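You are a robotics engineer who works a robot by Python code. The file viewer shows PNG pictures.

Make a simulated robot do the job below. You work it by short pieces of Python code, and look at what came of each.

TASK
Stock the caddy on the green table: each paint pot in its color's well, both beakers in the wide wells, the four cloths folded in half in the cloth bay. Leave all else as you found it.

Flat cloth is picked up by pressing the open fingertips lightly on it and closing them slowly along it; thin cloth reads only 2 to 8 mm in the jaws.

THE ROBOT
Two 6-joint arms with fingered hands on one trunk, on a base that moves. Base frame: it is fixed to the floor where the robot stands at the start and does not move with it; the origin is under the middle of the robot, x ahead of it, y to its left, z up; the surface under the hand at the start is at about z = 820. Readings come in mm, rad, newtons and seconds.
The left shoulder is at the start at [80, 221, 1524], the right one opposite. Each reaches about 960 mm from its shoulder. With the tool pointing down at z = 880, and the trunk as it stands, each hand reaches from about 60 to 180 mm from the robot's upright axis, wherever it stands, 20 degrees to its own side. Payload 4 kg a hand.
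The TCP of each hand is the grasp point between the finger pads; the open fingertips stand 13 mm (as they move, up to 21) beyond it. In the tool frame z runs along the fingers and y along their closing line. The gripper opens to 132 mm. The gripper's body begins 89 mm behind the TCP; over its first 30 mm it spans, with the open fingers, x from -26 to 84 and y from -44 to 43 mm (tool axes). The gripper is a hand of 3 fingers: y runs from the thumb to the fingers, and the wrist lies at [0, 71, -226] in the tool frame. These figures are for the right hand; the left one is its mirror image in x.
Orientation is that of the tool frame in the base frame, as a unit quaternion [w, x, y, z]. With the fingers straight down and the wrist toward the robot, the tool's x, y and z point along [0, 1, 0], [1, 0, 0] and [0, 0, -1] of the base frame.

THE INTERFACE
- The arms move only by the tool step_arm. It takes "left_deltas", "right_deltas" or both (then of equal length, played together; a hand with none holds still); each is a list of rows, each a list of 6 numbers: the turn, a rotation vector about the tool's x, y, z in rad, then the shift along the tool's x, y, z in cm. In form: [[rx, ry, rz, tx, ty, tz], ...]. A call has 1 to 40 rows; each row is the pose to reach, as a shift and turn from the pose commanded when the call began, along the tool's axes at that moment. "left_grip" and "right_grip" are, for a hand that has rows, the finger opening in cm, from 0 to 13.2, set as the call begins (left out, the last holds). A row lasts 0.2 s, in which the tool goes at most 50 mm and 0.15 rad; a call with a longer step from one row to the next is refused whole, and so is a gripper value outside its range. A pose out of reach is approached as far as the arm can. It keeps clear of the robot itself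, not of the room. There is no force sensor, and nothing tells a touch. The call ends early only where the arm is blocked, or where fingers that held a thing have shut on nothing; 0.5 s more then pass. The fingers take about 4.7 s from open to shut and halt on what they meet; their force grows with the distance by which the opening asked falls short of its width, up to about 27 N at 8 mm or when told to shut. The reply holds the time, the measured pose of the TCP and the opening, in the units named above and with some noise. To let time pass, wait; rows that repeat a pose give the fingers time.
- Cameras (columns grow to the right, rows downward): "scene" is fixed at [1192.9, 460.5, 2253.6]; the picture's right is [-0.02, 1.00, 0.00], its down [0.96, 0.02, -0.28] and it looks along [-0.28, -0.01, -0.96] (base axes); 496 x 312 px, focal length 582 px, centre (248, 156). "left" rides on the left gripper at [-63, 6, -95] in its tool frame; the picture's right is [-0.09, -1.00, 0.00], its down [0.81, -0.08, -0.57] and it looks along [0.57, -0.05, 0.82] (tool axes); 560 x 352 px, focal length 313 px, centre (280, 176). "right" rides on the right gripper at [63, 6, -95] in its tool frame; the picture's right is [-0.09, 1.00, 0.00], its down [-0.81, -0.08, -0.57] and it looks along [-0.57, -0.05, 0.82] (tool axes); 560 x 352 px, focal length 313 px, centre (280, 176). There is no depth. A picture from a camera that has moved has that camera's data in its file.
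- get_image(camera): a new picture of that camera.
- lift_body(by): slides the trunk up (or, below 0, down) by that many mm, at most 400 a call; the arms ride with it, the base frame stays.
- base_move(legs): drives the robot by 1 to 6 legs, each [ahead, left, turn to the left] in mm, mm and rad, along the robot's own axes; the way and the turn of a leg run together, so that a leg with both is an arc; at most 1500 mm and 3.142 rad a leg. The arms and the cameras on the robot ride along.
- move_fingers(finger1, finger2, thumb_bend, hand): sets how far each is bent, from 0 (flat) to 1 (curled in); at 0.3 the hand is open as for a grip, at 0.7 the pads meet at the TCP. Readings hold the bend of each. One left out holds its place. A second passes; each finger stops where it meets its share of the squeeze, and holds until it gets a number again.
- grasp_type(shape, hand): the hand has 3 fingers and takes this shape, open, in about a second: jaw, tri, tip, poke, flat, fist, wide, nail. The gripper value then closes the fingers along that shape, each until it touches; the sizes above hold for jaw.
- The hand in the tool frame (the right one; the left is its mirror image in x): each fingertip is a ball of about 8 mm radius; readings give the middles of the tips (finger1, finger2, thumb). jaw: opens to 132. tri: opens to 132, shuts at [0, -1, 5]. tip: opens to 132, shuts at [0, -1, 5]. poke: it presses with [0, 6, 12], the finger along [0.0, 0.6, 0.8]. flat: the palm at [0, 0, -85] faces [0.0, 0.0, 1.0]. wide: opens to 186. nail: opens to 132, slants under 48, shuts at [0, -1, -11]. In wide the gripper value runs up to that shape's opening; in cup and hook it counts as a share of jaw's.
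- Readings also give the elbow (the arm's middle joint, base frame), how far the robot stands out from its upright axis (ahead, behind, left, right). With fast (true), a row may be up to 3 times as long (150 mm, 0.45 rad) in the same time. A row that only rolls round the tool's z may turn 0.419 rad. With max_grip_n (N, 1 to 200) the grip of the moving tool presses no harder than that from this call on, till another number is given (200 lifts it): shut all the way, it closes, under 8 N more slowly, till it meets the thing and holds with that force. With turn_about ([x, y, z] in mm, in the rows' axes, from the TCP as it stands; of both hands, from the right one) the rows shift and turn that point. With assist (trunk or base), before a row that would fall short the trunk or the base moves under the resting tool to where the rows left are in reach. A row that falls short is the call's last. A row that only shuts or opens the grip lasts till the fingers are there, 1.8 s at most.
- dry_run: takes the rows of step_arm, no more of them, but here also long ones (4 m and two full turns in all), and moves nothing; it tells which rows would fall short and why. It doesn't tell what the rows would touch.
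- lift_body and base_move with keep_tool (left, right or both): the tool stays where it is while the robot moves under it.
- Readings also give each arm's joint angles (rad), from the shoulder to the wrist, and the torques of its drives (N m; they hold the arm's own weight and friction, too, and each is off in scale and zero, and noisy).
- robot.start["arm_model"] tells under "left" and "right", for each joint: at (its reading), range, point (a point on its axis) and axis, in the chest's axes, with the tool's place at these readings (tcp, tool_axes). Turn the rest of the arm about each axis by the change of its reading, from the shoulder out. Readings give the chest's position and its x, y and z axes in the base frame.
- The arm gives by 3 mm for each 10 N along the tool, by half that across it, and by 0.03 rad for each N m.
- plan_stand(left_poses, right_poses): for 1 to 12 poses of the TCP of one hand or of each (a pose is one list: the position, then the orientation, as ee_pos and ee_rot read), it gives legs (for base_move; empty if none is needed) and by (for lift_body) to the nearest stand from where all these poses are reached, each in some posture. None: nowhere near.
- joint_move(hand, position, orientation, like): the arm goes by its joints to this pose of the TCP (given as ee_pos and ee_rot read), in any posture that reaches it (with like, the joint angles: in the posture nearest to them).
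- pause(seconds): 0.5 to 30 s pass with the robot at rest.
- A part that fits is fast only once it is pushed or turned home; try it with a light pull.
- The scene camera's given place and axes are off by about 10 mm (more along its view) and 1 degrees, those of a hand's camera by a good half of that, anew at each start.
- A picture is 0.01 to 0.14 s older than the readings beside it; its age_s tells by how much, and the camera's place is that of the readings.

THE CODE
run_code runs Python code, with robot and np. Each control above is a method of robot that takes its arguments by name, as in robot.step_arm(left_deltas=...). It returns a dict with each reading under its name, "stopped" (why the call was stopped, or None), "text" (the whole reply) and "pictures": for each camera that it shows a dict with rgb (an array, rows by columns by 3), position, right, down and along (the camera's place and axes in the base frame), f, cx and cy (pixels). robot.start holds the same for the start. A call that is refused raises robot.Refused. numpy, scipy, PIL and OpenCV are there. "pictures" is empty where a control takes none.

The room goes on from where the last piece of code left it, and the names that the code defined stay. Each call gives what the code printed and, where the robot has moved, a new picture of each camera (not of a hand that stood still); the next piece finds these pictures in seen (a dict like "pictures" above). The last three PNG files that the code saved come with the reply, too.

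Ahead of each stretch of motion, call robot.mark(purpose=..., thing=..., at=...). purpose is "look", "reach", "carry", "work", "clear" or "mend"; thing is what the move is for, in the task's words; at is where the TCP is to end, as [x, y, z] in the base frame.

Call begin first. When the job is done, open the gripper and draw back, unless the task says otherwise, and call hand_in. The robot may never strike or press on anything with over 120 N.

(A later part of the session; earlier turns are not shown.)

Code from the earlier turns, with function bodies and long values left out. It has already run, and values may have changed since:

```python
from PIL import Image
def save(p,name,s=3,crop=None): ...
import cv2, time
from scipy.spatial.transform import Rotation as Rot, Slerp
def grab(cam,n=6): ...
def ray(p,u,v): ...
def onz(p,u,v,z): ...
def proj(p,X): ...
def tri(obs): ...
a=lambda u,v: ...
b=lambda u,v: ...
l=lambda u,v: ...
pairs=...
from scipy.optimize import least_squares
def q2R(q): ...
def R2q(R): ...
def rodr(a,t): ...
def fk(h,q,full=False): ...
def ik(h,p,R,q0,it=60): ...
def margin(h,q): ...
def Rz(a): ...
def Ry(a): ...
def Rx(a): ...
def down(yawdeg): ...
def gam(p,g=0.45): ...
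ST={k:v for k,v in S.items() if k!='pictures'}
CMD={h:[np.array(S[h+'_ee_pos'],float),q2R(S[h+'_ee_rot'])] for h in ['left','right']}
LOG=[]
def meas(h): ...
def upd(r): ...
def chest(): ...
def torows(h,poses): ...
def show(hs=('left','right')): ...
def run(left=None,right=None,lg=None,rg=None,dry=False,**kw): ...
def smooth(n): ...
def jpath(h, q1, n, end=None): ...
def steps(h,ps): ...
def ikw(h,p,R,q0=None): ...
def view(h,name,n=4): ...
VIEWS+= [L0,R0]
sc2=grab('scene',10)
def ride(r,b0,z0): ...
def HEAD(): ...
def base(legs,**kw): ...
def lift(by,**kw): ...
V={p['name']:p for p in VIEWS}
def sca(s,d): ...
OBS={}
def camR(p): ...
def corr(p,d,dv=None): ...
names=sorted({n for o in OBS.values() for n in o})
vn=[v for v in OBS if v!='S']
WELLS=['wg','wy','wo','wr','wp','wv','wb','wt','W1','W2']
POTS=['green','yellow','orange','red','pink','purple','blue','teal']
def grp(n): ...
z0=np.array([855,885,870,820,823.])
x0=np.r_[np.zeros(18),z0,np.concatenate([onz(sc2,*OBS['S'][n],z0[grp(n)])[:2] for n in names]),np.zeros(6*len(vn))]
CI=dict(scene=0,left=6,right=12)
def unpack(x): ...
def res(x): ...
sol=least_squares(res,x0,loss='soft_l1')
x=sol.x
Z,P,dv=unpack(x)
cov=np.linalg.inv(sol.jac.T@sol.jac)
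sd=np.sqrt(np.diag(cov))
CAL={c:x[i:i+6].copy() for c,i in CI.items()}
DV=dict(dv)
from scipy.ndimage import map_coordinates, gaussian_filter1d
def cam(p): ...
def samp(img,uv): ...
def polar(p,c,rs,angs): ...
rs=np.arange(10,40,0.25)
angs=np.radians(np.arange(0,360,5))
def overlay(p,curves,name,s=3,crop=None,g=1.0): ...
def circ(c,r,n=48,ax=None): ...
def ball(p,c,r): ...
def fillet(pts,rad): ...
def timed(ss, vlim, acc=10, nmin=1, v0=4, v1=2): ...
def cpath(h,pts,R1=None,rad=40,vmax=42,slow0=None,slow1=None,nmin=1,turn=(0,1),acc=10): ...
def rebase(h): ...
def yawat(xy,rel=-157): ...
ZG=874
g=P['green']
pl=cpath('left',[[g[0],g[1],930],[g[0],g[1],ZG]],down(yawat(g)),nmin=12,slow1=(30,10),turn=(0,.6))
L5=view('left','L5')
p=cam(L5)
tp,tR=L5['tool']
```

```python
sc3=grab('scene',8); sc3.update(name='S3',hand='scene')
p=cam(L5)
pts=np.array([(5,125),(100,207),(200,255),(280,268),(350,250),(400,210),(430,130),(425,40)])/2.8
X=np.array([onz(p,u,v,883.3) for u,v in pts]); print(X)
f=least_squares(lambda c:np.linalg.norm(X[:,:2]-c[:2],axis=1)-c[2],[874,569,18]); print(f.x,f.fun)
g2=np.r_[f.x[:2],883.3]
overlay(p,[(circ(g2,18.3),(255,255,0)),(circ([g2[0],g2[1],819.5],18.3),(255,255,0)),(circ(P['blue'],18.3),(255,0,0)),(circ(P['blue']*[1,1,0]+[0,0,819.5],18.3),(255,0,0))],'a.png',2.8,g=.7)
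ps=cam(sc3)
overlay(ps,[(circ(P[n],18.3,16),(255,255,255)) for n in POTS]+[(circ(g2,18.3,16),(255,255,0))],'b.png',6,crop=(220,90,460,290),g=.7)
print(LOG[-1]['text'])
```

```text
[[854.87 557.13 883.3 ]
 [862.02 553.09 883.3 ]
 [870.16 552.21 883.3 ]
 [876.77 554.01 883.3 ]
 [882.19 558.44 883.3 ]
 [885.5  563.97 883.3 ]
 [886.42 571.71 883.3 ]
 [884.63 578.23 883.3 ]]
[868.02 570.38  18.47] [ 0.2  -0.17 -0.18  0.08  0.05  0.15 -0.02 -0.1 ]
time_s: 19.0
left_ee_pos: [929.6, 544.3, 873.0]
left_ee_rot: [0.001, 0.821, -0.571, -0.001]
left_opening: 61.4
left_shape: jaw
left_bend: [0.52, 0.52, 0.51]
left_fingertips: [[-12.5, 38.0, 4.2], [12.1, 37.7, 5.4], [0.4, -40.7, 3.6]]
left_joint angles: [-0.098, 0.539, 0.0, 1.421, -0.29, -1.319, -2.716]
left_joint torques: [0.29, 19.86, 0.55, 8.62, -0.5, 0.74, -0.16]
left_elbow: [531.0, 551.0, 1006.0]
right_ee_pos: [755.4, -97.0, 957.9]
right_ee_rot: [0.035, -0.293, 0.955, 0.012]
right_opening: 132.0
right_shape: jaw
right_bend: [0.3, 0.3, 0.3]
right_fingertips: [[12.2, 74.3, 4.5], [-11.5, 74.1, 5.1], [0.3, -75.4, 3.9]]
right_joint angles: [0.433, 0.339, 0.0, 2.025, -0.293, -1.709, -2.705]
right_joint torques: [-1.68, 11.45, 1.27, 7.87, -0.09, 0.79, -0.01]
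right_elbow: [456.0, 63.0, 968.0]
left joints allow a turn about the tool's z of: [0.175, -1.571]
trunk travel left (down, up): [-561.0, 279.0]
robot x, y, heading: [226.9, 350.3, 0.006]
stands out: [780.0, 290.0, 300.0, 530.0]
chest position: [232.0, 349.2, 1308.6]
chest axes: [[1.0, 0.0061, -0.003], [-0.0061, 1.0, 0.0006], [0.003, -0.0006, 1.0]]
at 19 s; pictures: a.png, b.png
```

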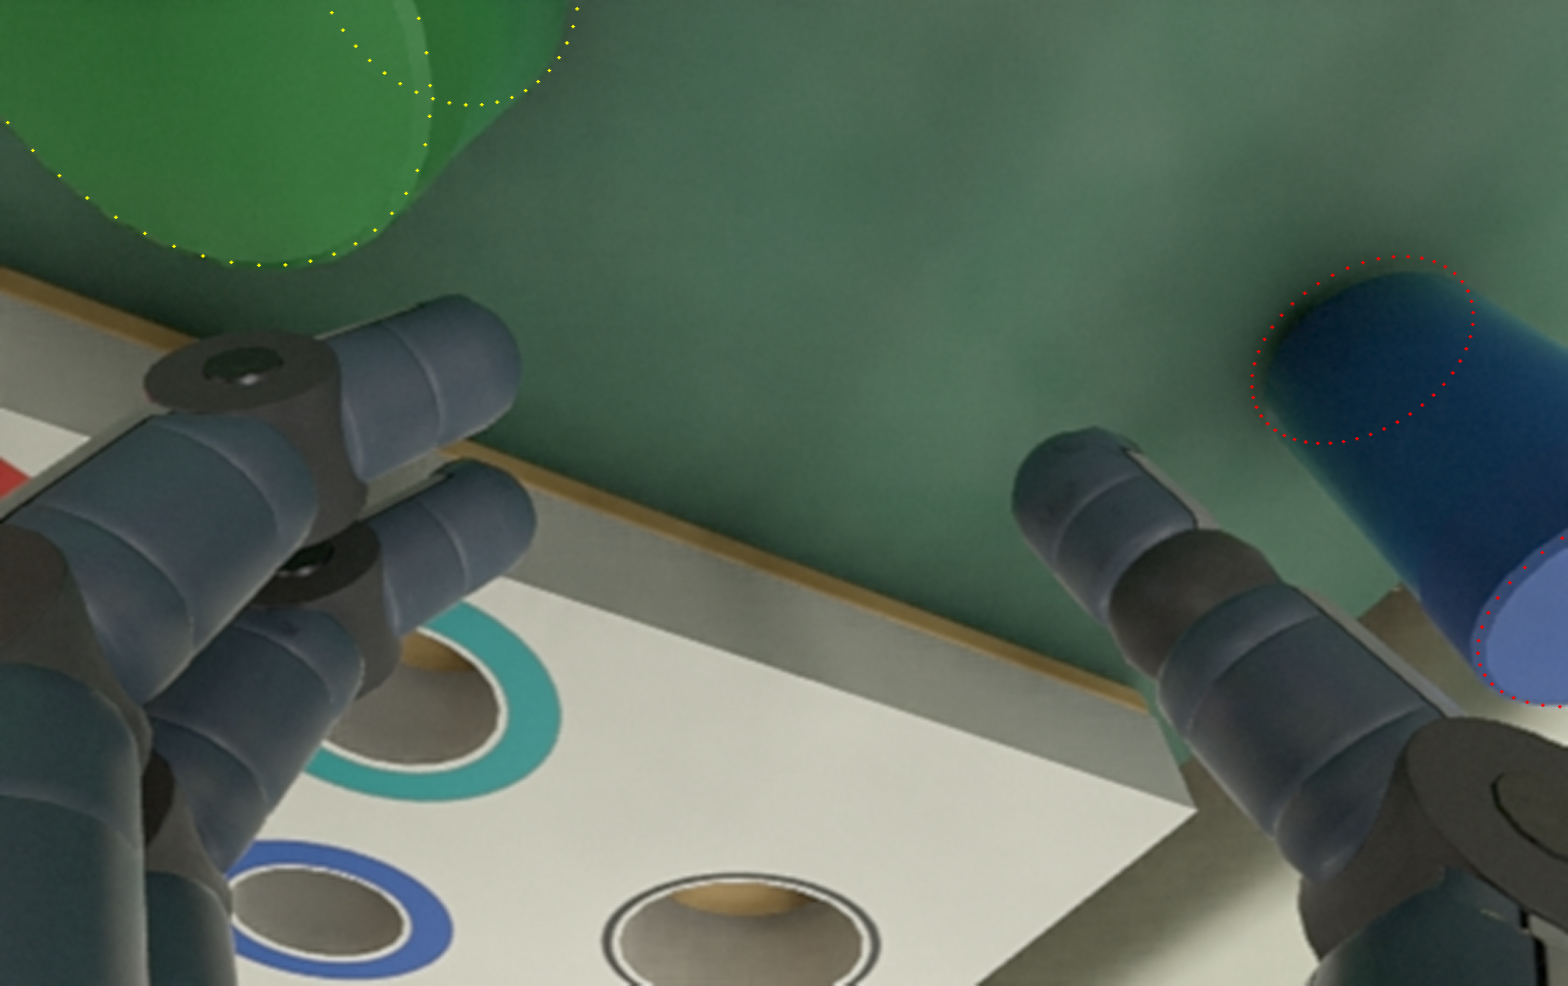

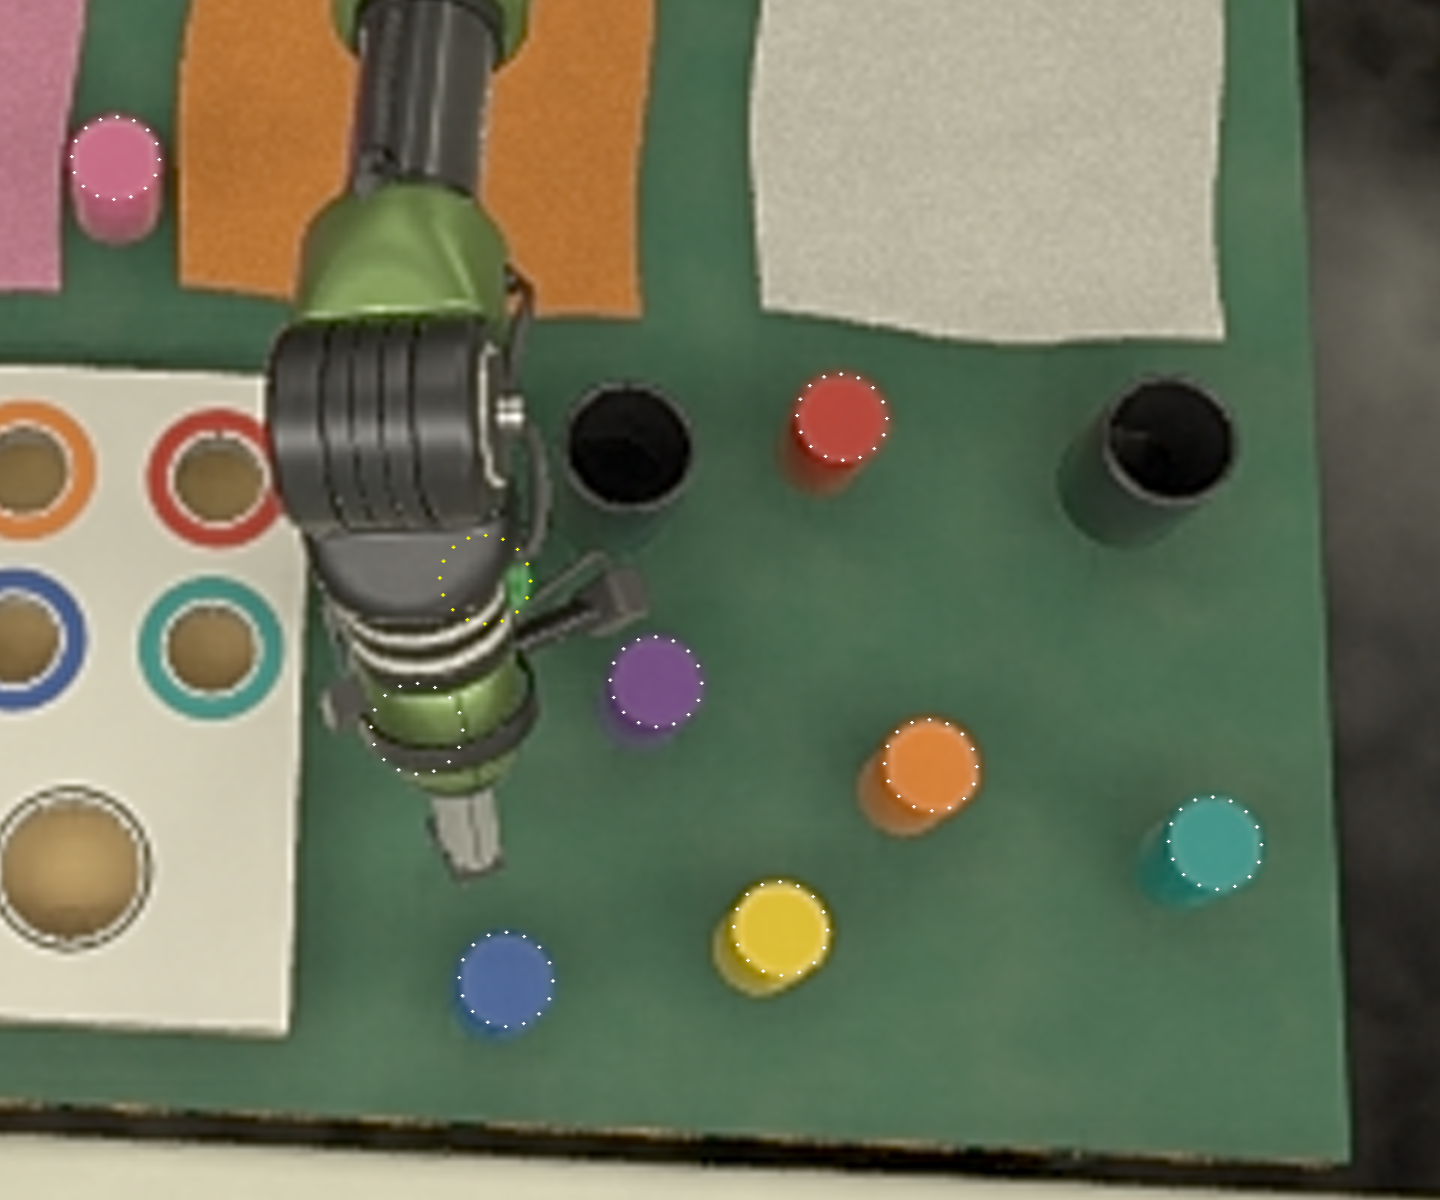

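```python
P['green']=g2; g=g2; ZG=871
rebase('left'); p0=CMD['left'][0]
pl=cpath('left',[[p0[0],p0[1],925],[g[0],g[1],925],[g[0],g[1],ZG]],down(yawat(g)),rad=22,slow1=(25,10),turn=(0,.7))
print(len(pl))
robot.mark(purpose='mend',thing='green paint pot',at=[float(g[0]),float(g[1]),ZG])
r=run(pl); show(['left'])
L6=view('left','L6')
def ovl(vw,items,fn='a.png',g=.7,s=2.5,crop=None):
    p=cam(vw); cs=[]
    for c,r_,col in items: cs.append((circ(c,r_),col))
    overlay(p,cs,fn,s,crop=crop,g=g)
YE=(255,255,0); RE=(255,0,0); WH=(255,255,255)
ovl(L6,[(g,18.3,YE),([g[0],g[1],821],18.3,YE),(P['wt'],19.5,RE),(P['wr'],19.5,RE)])
```

```text
10
left pos [868.1 570.7 870.6] err [ 0.08  0.32 -0.4 ] roterr(mrad) [ 1.  2. -5.] open 61.4 q [-0.06  0.38  1.67 -0.29 -1.41 -2.74]
t 21.7 base [226.9, 350.3, 0.006] chest [231.7, 349.3, 1308.6]
at 22 s; pictures: scene, left, a.png
```

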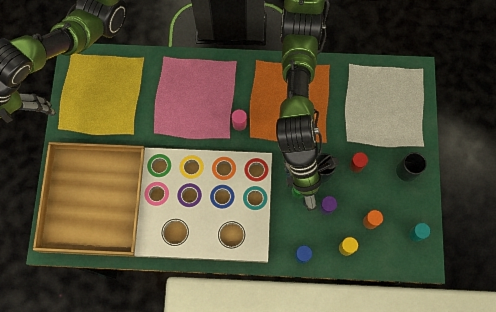

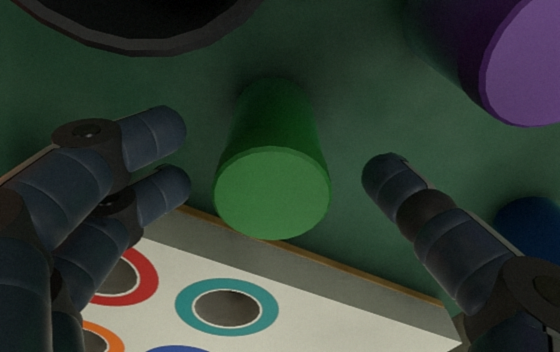

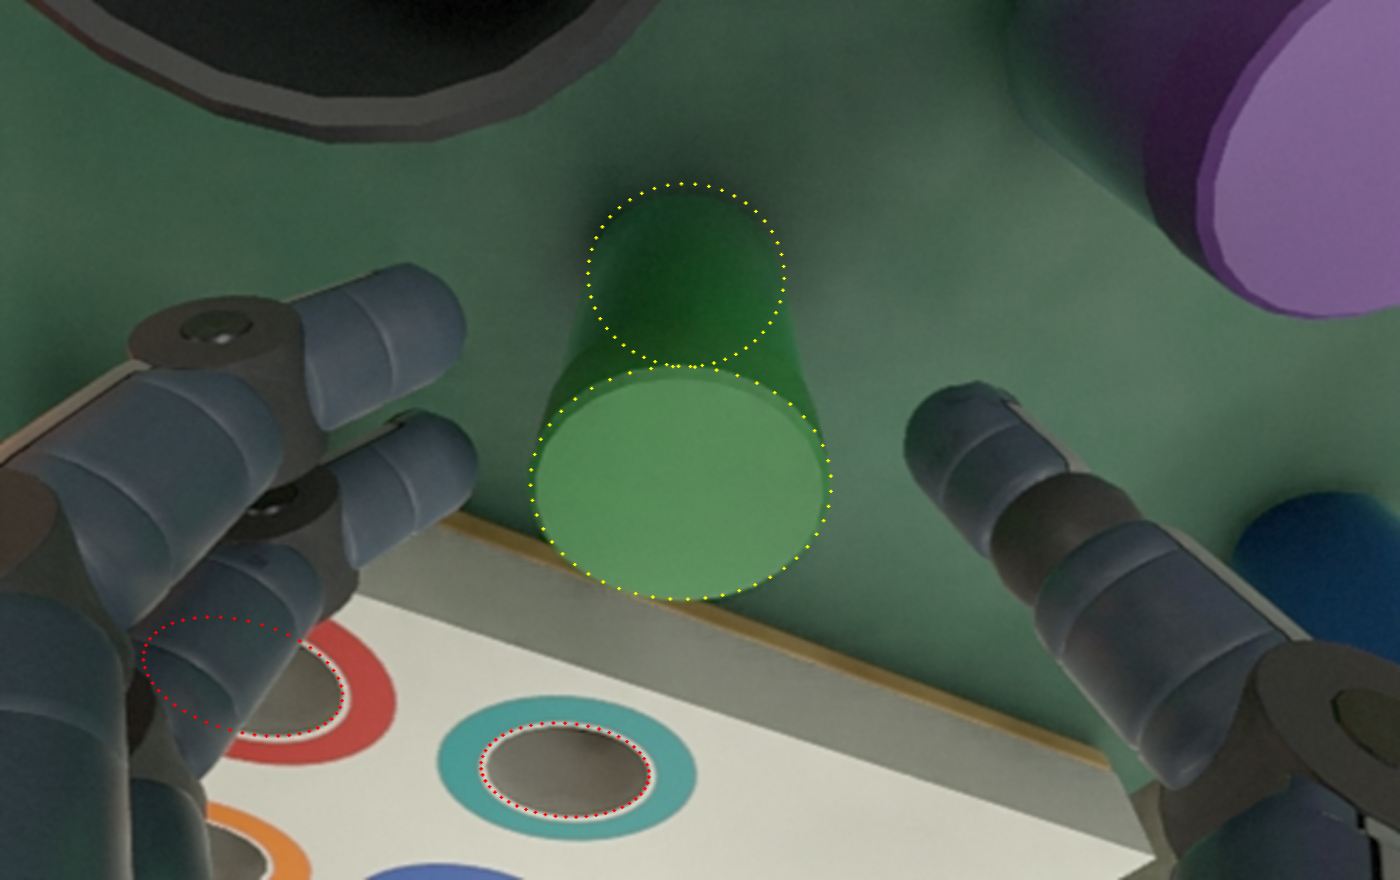

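```python
def hold(h,n=1): return [tuple(CMD[h])]*n
robot.mark(purpose='reach',thing='green paint pot',at=[float(v) for v in CMD['left'][0]])
r=run(hold('left'),lg=0,max_grip_n=12); show(['left']); print(ST['left_fingertips'],ST['left_bend'])
L7=view('left','L7')
ovl(L7,[(g,18.3,YE),([g[0],g[1],821],18.3,YE),(P['wt'],19.5,RE),(P['wr'],19.5,RE)])
```

```text
left pos [868.  570.7 870.5] err [-0.02  0.32 -0.5 ] roterr(mrad) [ 1.  2. -5.] open 30.8 q [-0.06  0.38  1.67 -0.29 -1.41 -2.74]
t 23.8 base [226.9, 350.3, 0.006] chest [231.7, 349.3, 1308.6]
[[-12.0, 22.4, 5.1], [12.3, 21.8, 4.9], [-0.1, -21.9, 3.4]] [0.61, 0.61, 0.61]
at 24 s; pictures: scene, left, a.png
```

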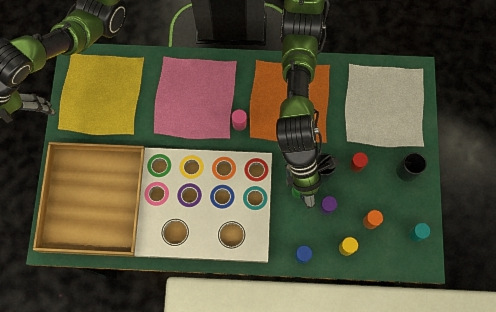

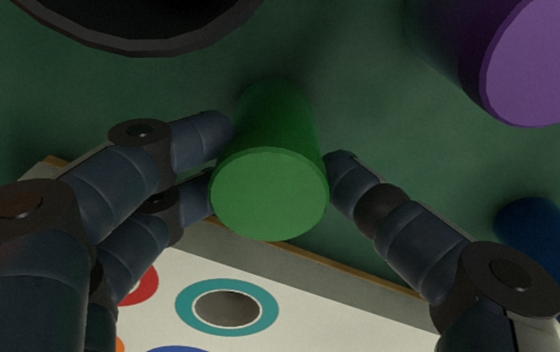

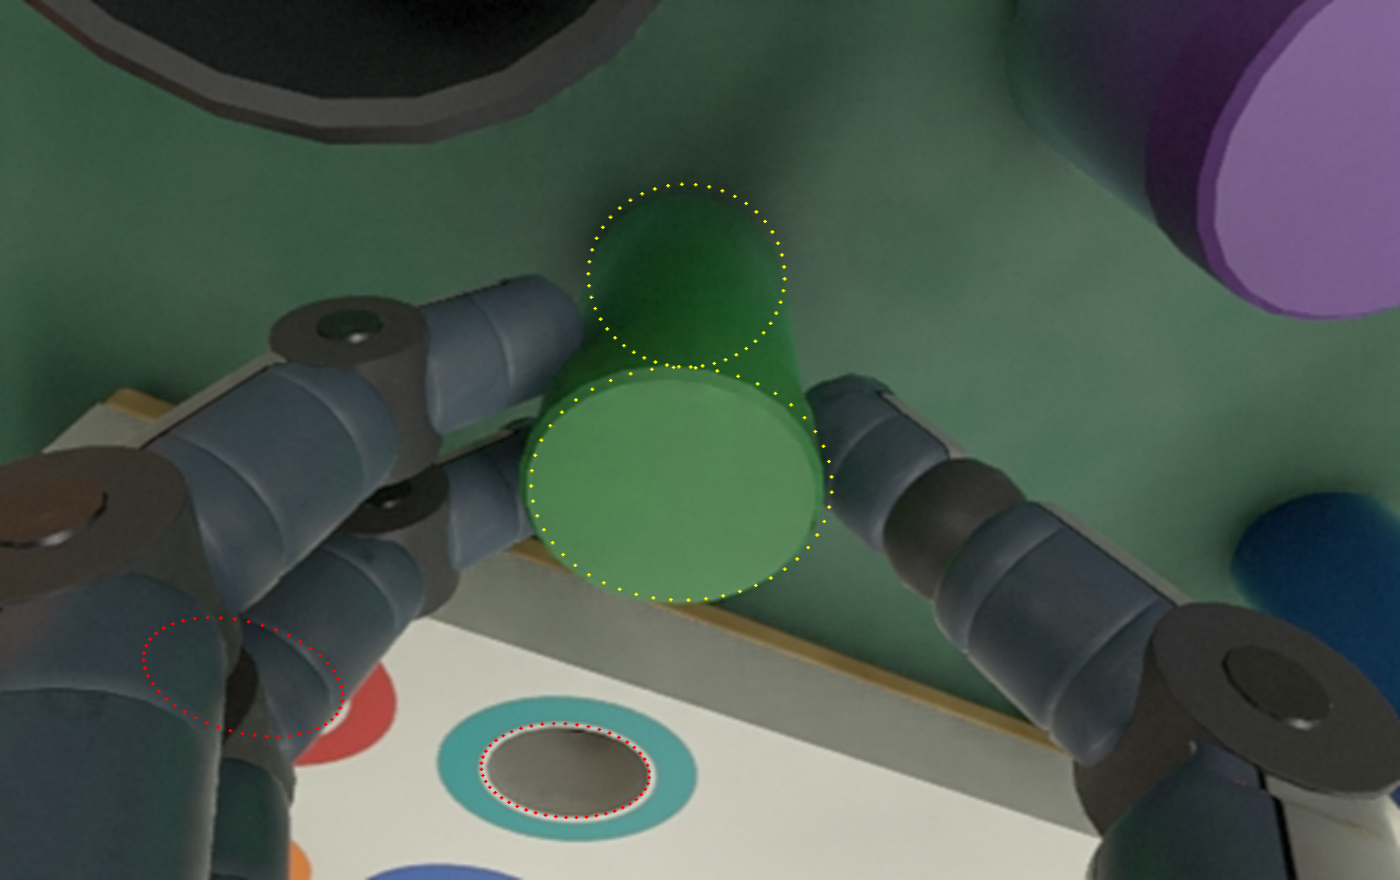

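```python
def carry(w,zc,zh,off=(0,0,0),thing='',rel=-157,rad=35):
    rebase('left'); p0=CMD['left'][0]; R1=down(yawat(w,rel)); t=np.array([w[0],w[1],0])-R1@np.array([off[0],off[1],0])
    pl=cpath('left',[[p0[0],p0[1],zc],[t[0],t[1],zc],[t[0],t[1],zh]],R1,rad=rad,slow0=(10,12),slow1=(12,8),turn=(25,-15))
    robot.mark(purpose='carry',thing=thing,at=[float(t[0]),float(t[1]),876.])
    r=run(pl); show(['left']); return r
r=carry(P['wg'],945,912,off=(0,1,0),thing='green paint pot')
L8=view('left','L8',8)
tp,tR=L8['tool']
ovl(L8,[(P['wg'],19.5,RE),(P['wg'],30,RE),(P['wp'],30,RE),(tp+tR@[0,1,-12.5],18.3,YE),(tp+tR@[0,1,50],18.3,YE)],s=5,crop=(140,20,440,260))
save(L8,'b.png',5,(140,20,440,260))
```

```text
left pos [819.4 217.4 912.1] err [-0.37 -0.97  0.1 ] roterr(mrad) [-1.  2.  1.] open 30.8 q [-0.66  0.57  1.48 -0.29 -1.41 -2.73]
t 28.0 base [226.9, 350.3, 0.004] chest [231.6, 348.2, 1308.6]
at 28 s; pictures: scene, left, a.png, b.png
```

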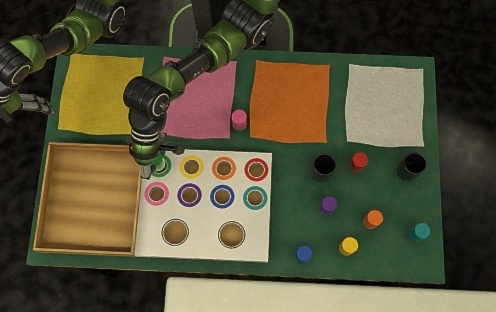

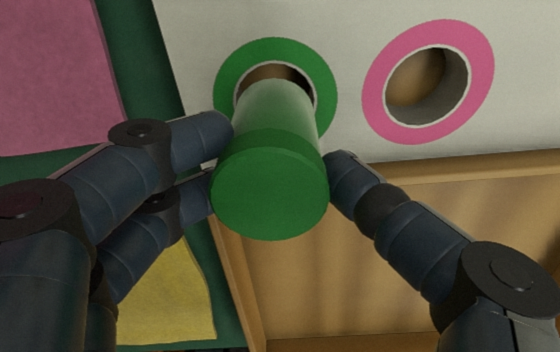

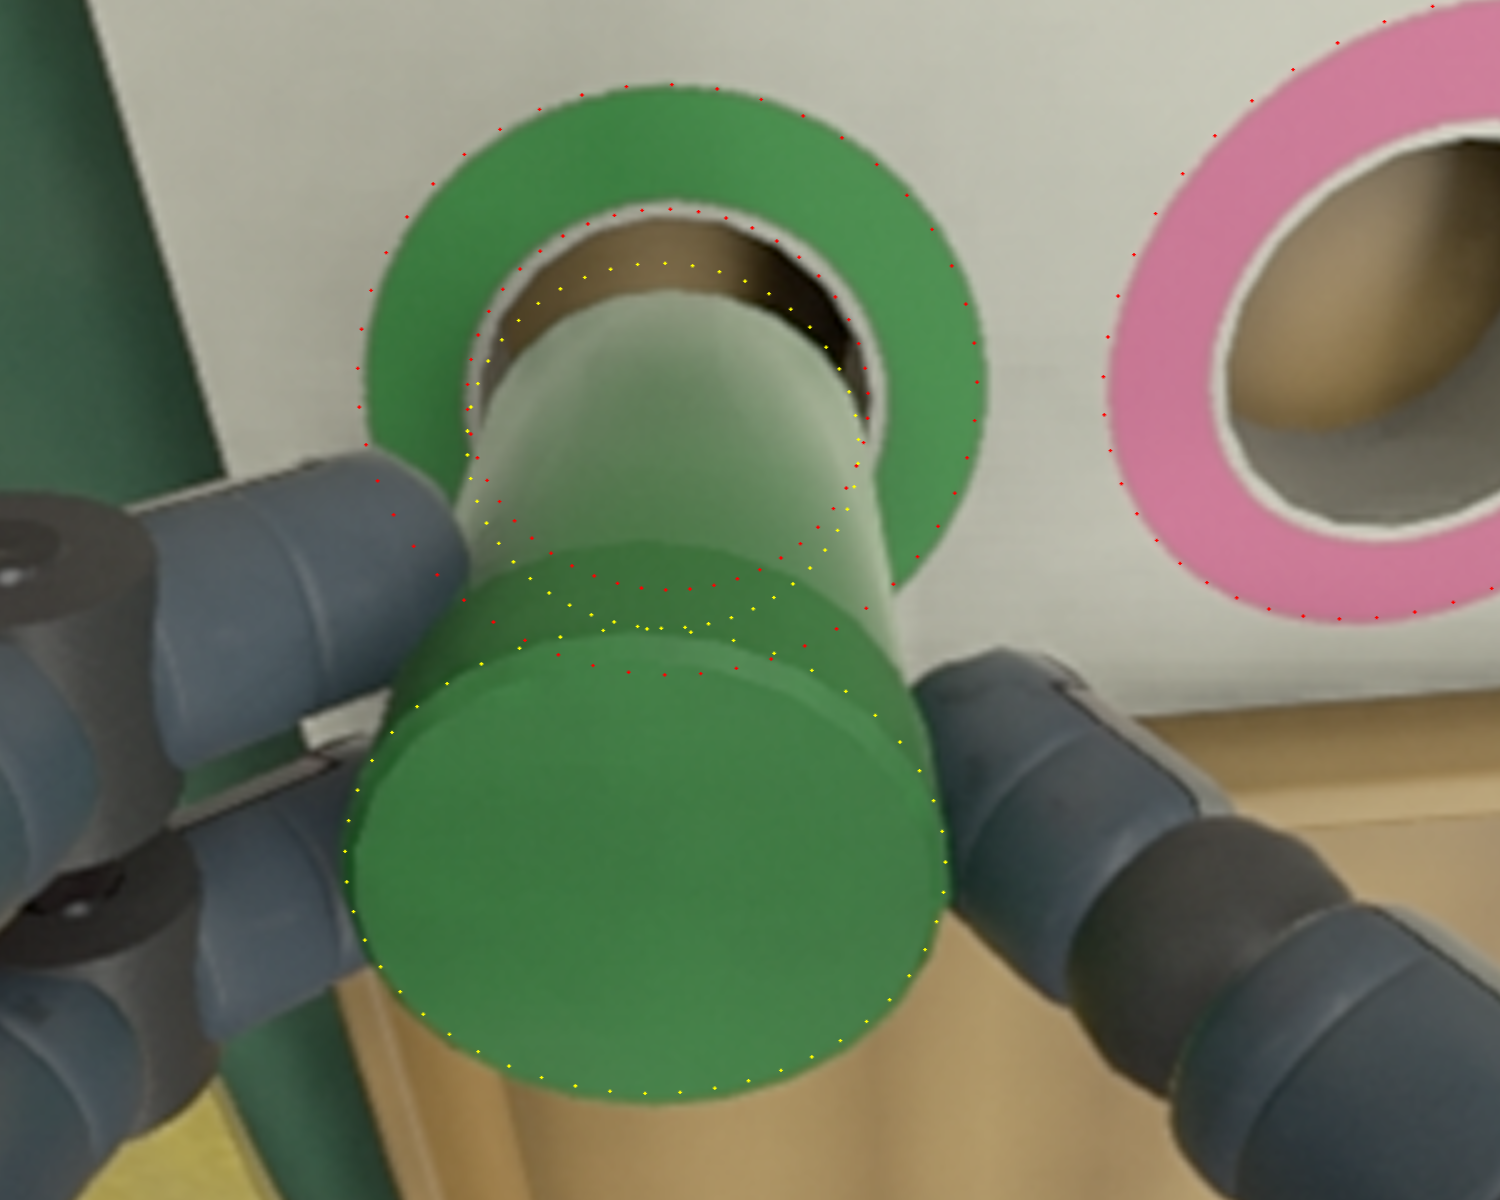

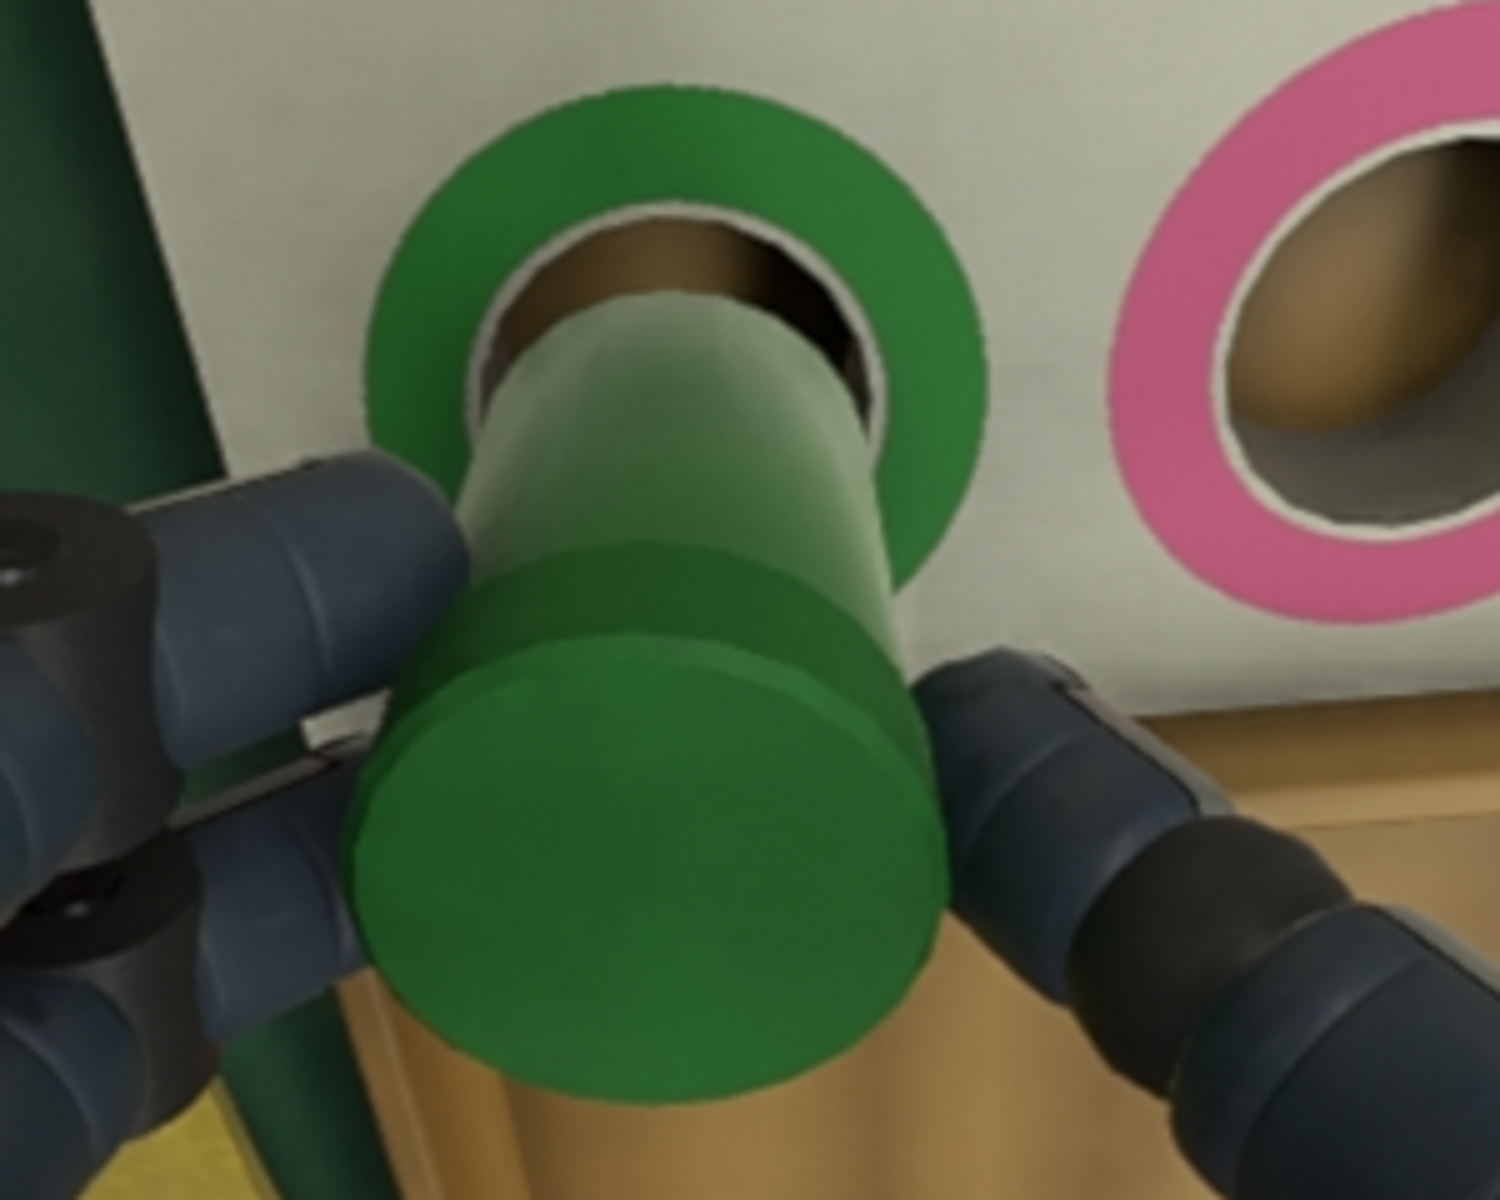

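```python
def edges(p,X,Nrm,w=3.0,gmin=5,step=.25):
    # X: model points, Nrm: their outward directions in space; returns found pixels, inner/outer colours, mask
    uv=proj(p,X); n=proj(p,X+Nrm*.1)-uv
    t=np.gradient(uv,axis=0); nn=np.stack([t[:,1],-t[:,0]],1); nn/=np.linalg.norm(nn,axis=1)[:,None]+1e-9; nn*=np.sign((nn*n).sum(1))[:,None]
    ts=np.arange(-w-1.5,w+1.51,step); I=samp(p['rgb'],uv[:,None]+ts[None,:,None]*nn[:,None])
    G=np.linalg.norm(gaussian_filter1d(I,.6/step,axis=1,order=1),axis=2)/step
    k0=int(1.5/step); G2=G[:,k0:-k0]; k=G2.argmax(1)+k0; i=np.arange(len(X))
    a_,b_,c_=G[i,k-1],G[i,k],G[i,k+1]; d=np.clip(.5*(a_-c_)/(a_-2*b_+c_-1e-9),-1,1); tt=ts[k]+d*step
    e=uv+nn*tt[:,None]
    ok=(b_>gmin)&(k>k0)&(k<len(ts)-k0-1)&(e[:,0]>4)&(e[:,0]<p['rgb'].shape[1]-4)&(e[:,1]>4)&(e[:,1]<p['rgb'].shape[0]-4)&((X-p['position'])@p['along']>10)
    return e,samp(p['rgb'],e-2*nn),samp(p['rgb'],e+2*nn),ok
def sat(c): return (c.max(-1)-c.min(-1))/(c.max(-1)+1)
def ring_pts(p,c,R=30.2,w=3):
    X=circ(c,R,120); e,ci,co,ok=edges(p,X,(X-c)/R,w)
    ok&=(sat(ci)>.35)&(sat(co)<.25)&(co.mean(1)>105)
    return e[ok]
def rays(p,e):
    d=p['along']+np.outer((e[:,0]-p['cx'])/p['f'],p['right'])+np.outer((e[:,1]-p['cy'])/p['f'],p['down']); return d/np.linalg.norm(d,axis=1)[:,None]
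def circ_res(p,e,c,R,n=np.array([0,0,1.])):
    d=rays(p,e); t=((c-p['position'])@n)/(d@n); X=p['position']+d*t[:,None]; r=np.linalg.norm(X-c,axis=1)
    u=(X-c)/r[:,None]; Y=c+u*R; tg=proj(p,Y+np.cross(n,u)*.1)-proj(p,Y); tg/=np.linalg.norm(tg,axis=1)[:,None]; dd=e-proj(p,Y)
    return np.abs(dd[:,0]*tg[:,1]-dd[:,1]*tg[:,0])*np.sign(r-R)
def fit_ring(p,c,R=30.2,w=5):
    c=np.array(c,float)
    for w_ in (w,2):
        e=ring_pts(p,c,R,w_)
        f=least_squares(lambda x:circ_res(p,e,np.r_[x,c[2]],R),c[:2],loss='cauchy',f_scale=.4); c=np.r_[f.x,c[2]]
    return c,len(e),np.median(np.abs(f.fun))
# refine mount, plate height and ring radius with the ring edges
V={p['name']:p for p in VIEWS}; V['S']=sc2
RW=WELLS[:8]; EO=[]
for v,p_ in V.items():
    if p_['hand']!='left': continue
    for n in RW:
        e=ring_pts(cam(p_),P[n],30.2,4)
        if len(e)>25: EO.append((v,n,e[::3]))
vs=sorted({o[0] for o in EO}); print([(v,sum(o[0]==v for o in EO)) for v in vs])
def res2(x):
    r=[]; C={v:corr(V[v],x[:6],x[24+6*i:30+6*i]) for i,v in enumerate(vs)}
    for v,n,e in EO:
        i=RW.index(n); r.append(circ_res(C[v],e,np.r_[x[8+2*i:10+2*i],x[6]],x[7])/.6)
    r+=[x[:3]/.01,x[3:6]/5]
    for i in range(len(vs)): r+=[x[24+6*i:27+6*i]/.002,x[27+6*i:30+6*i]/.6]
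    return np.concatenate(r)
x0=np.r_[CAL['left'],854,30.2,np.concatenate([P[n][:2] for n in RW]),np.zeros(6*len(vs))]
s2=least_squares(res2,x0,loss='soft_l1',x_scale=np.r_[[.001]*3,[1]*21,([.001]*3+[1]*3)*len(vs)]); x=s2.x; sd=np.sqrt(np.diag(np.linalg.inv(s2.jac.T@s2.jac)))
print(x[:3]*1000,x[3:8],sd[:3]*1000,sd[3:8],'med px',np.median(np.abs(s2.fun))*.6)
for i,n in enumerate(RW): print(n,x[8+2*i:10+2*i],x[8+2*i:10+2*i]-P[n][:2])
for i,v in enumerate(vs): print(v,x[24+6*i:27+6*i]*1000,x[27+6*i:30+6*i])
```

```text
[('L0', 8), ('L1', 3), ('L2', 3), ('L3', 8), ('L4', 8), ('L5', 2), ('L6', 3), ('L7', 2), ('L8', 2)]
[-12.52   1.37   2.77] [  0.54  -1.78   4.77 858.81  29.95] [1.29 1.41 1.5 ] [0.98 1.64 2.38 3.06 0.05] med px 0.08741719218854566
wg [817.94 219.18] [-0.85  0.62]
wy [818.77 299.94] [-1.1   0.29]
wo [819.79 380.95] [-1.1   0.25]
wr [820.81 461.89] [-0.62  0.13]
wp [889.57 218.36] [-1.3   0.55]
wv [890.63 299.18] [-1.1   0.44]
wb [891.63 380.12] [-1.05  0.4 ]
wt [892.54 461.05] [-0.79  0.23]
L0 [1.42 1.44 0.38] [ 0.16  0.03 -0.14]
L1 [0.33 0.69 0.09] [-0.02 -0.1  -0.27]
L2 [1.35 0.67 0.37] [-0.    0.21 -0.17]
L3 [ 0.51 -0.07 -0.38] [0.17 0.61 0.4 ]
L4 [-0.41  0.02 -0.28] [-0.04  0.26 -0.09]
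L5 [-0.88  0.1   0.39] [-0.14 -0.12  0.18]
L6 [-0.47  0.08 -0.33] [ 0.1  -0.15  0.19]
L7 [-0.06 -0.07  0.13] [ 0.08 -0.29  0.14]
L8 [ 0.4   0.73 -0.06] [-0.35 -0.32 -0.2 ]
at 28 s; pictures: none, as the robot has not moved
```

```python
s2=least_squares(lambda x:np.r_[res2(x),(x[6]-854)/.2],x,loss='soft_l1',x_scale=np.r_[[.001]*3,[1]*21,([.001]*3+[1]*3)*len(vs)]); x=s2.x
print(x[:3]*1000,x[3:8]); CAL['left']=x[:6].copy(); RR=x[7]
for i,n in enumerate(RW): print(n,x[8+2*i:10+2*i]-P[n][:2],end=' '); P[n]=np.r_[x[8+2*i:10+2*i],854]
for i,v in enumerate(vs): DV[v]=x[24+6*i:30+6*i].copy()
def line_res(p,e,c,ax,R):
    d=rays(p,e); m=np.cross(d,ax); m/=np.linalg.norm(m,axis=1)[:,None]; D=np.linalg.norm(c-p['position'])
    return (np.abs(m@(c-p['position']))-R)*p['f']/D
def basis(p,c,ax):
    e1=p['position']-c; e1=e1-ax*(e1@ax); D=np.linalg.norm(e1); e1/=D; return e1,np.cross(ax,e1),D
def side_pts(p,top,ax,R,h0,h1,w=3,n=25,gmin=4):
    e1,e2,D=basis(p,top,ax); out=[]
    for sgn in (1,-1):
        u=e1*R/D+sgn*e2*np.sqrt(max(1-R*R/D/D,0)); X=top+u*R-np.outer(np.linspace(h0,h1,n),ax)
        e,ci,co,ok=edges(p,X,np.tile(u,(n,1)),w,gmin); out.append(e[ok])
    return np.vstack(out)
def arc_pts(p,c,ax,R,a0,a1,w=3,n=40,gmin=4):
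    e1,e2,D=basis(p,c,ax); t=np.radians(np.linspace(a0,a1,n)); U=np.outer(np.cos(t),e1)+np.outer(np.sin(t),e2)
    e,ci,co,ok=edges(p,c+U*R,U,w,gmin); return e[ok]
# shape of a pot from those that stand free: far rim of the lid, sides of the body, near foot
UP=np.array([0,0,1.]); PO=[]
for v,n in [('L0','pink'),('L3','pink'),('L3','blue'),('L4','blue'),('L5','blue'),('L6','purple'),('L0','blue'),('L0','purple'),('L6','green'),('L5','green')]:
    p=cam(V[v]); c=P[n]
    PO.append((v,n,arc_pts(p,c,UP,18,110,250,4),side_pts(p,c,UP,17.5,18,55,3,gmin=3),arc_pts(p,c-[0,0,60],UP,17,-55,55,4,gmin=2.5)))
pn=sorted({o[1] for o in PO})
def res3(x):
    r=[]
    for v,n,a_,s_,b_ in PO:
        p=cam(V[v]); i=pn.index(n); c=np.r_[x[5+2*i:7+2*i],x[0]]
        if len(a_): r.append(circ_res(p,a_,c,x[1]))
        if len(s_): r.append(line_res(p,s_,c-[0,0,35],UP,x[2]))
        if len(b_): r.append(circ_res(p,b_,np.r_[c[:2],x[3]],x[4]))
    return np.concatenate(r)
s3=least_squares(res3,np.r_[883,18,17.5,823,17,np.concatenate([P[n][:2] for n in pn])],loss='cauchy',f_scale=.4); print('\n',s3.x,pn,np.median(np.abs(s3.fun)),[(len(o[2]),len(o[3]),len(o[4])) for o in PO])
```

```text
[-12.62   1.73   2.66] [  1.86  -4.28   8.45 854.02  29.99]
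wg [0.43 0.46] wy [0.17 0.26] wo [0.15 0.34] wr [0.6  0.34] wp [0.1  0.42] wv [0.27 0.43] wb [0.3  0.51] wt [0.55 0.46] 
 [ 883.44   17.63   17.84  822.43   17.55 1028.32  580.1   867.86  570.23  692.87  414.66  907.64  639.42] ['blue', 'green', 'pink', 'purple'] 0.25785071122409636 [(40, 50, 24), (40, 48, 40), (40, 35, 40), (40, 49, 40), (3, 37, 38), (6, 25, 12), (40, 50, 40), (40, 49, 40), (40, 47, 31), (19, 25, 9)]
at 28 s; pictures: none, as the robot has not moved
```

```python
for i,n in enumerate(pn): P[n]=np.r_[s3.x[5+2*i:7+2*i],883.4]
POT=dict(Rt=17.63,Rs=17.84,Rb=17.55,H=61.0,ztop=883.4,h0=22,h1=56)
def fit_pot(p,top0,sh=POT,free_tilt=True,zs=.4,ws=(7,3,2),far=True):
    x=np.r_[top0,0,0]
    for w in ws:
        ax=np.r_[x[3:5],1]; ax/=np.linalg.norm(ax); c=x[:3]
        A=arc_pts(p,c,ax,sh['Rt'],115,245,w); Sd=side_pts(p,c,ax,sh['Rs'],sh['h0'],sh['h1'],w,gmin=2.5); B=arc_pts(p,c-ax*sh['H'],ax,sh['Rb'],-55,55,w,gmin=2.5)
        def rs_(x):
            ax=np.r_[x[3:5],1]; ax/=np.linalg.norm(ax); c=x[:3]; r=[]
            if len(A): r.append(circ_res(p,A,c,sh['Rt'],ax))
            if len(Sd): r.append(line_res(p,Sd,c-ax*35,ax,sh['Rs']))
            if len(B): r.append(circ_res(p,B,c-ax*sh['H'],sh['Rb'],ax))
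            return np.concatenate(r)
        f=least_squares(lambda x:np.r_[rs_(x),[(x[2]-top0[2])/zs*.3]*30,np.repeat(x[3:5]/(.3 if free_tilt else .002)*.3,10)],x,loss='cauchy',f_scale=.5,x_scale=[1,1,1,.02,.02]); x=f.x
    ax=np.r_[x[3:5],1]; ax/=np.linalg.norm(ax)
    return x[:3],ax,(len(A),len(Sd),len(B),round(float(np.median(np.abs(rs_(x)))),2)),(A,Sd,B)
def align(vw,wn,zg,sh=POT,fn='a.png'):
    p=corr(vw,CAL['left']); tp,tR=vw['tool']
    w,ne,me=fit_ring(p,P[wn],RR)
    top,ax,info,E=fit_pot(p,tp+tR@[0,1,zg-sh['ztop']],sh)
    bot=top-ax*sh['H']
    print('well',w,'moved',(w-P[wn])[:2],ne,round(me,2),'| top(tool)',tR.T@(top-tp),'bot(tool)',tR.T@(bot-tp),'tilt deg',np.degrees(ax[:2]),info,'| gap',round(bot[2]-854,1),'offset',(w-bot)[:2])
    overlay(p,[(circ(w,RR),RE),(circ(w,19.3),RE),(circ(top,sh['Rt']),YE),(circ(bot,sh['Rb']),YE)]+[(e,(0,255,255)) for e in E if len(e)],fn,4,crop=(140,10,440,260),g=.75)
    return w,top,ax,bot
w,top,ax,bot=align(L8,'wg',870.5)
```

```text
well [819.82 219.07 854.  ] moved [0.59 0.05] 75 0.14 | top(tool) [  0.34   1.15 -12.97] bot(tool) [ 0.02 -0.35 48.01] tilt deg [-1.36  0.05] (40, 42, 40, 0.28) | gap 10.1 offset [0.15 1.82]
at 28 s; pictures: a.png
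```

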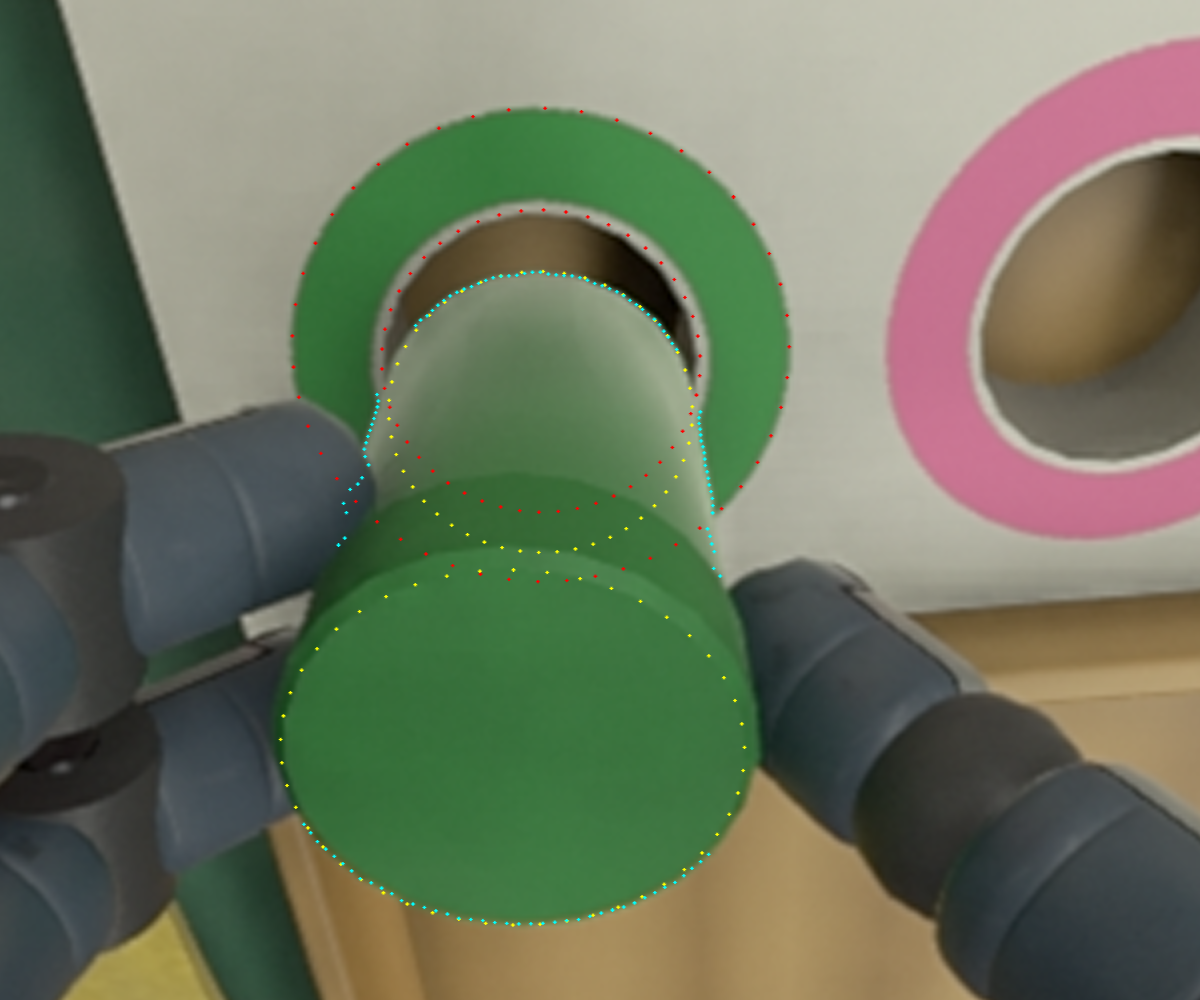

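```python
def corrected(w,ax,bot,gap,h='left'):
    # commanded pose that stands the pot upright with its foot over w, 'gap' above the plate
    tp,tR=meas(h); rv=np.cross(ax,UP); dR=Rot.from_rotvec(rv).as_matrix()
    new=np.array([w[0],w[1],854+gap])+dR@(tp-bot)
    return CMD[h][0]+(new-tp),dR@CMD[h][1]
def lerp(A,B,ss):
    rv=Rot.from_matrix(B[1]@A[1].T).as_rotvec()
    return [(A[0]+(B[0]-A[0])*s,Rot.from_rotvec(rv*s).as_matrix()@A[1]) for s in ss]
B=corrected(w,ax,bot,2.5)
robot.mark(purpose='carry',thing='green paint pot',at=[float(B[0][0]),float(B[0][1]),876.])
r=run(lerp(CMD['left'],B,[.55,1])); show(['left'])
L9=view('left','L9',6); w,top,ax,bot=align(L9,'wg',870.5)
```

```text
left pos [821.7 219.9 904.8] err [ 0.64 -0.24  0.4 ] roterr(mrad) [-3. -2.  1.] open 30.8 q [-0.65  0.58  1.46 -0.27 -1.41 -2.74]
t 28.8 base [226.9, 350.3, 0.006] chest [231.8, 348.2, 1308.6]
well [819.75 218.91 854.  ] moved [ 0.53 -0.11] 70 0.09 | top(tool) [  1.1    0.88 -12.98] bot(tool) [-1.49 -0.01 47.96] tilt deg [-0.07 -2.1 ] (40, 40, 36, 0.36) | gap 2.8 offset [-1.22 -2.35]
at 29 s; pictures: scene, left, a.png
```

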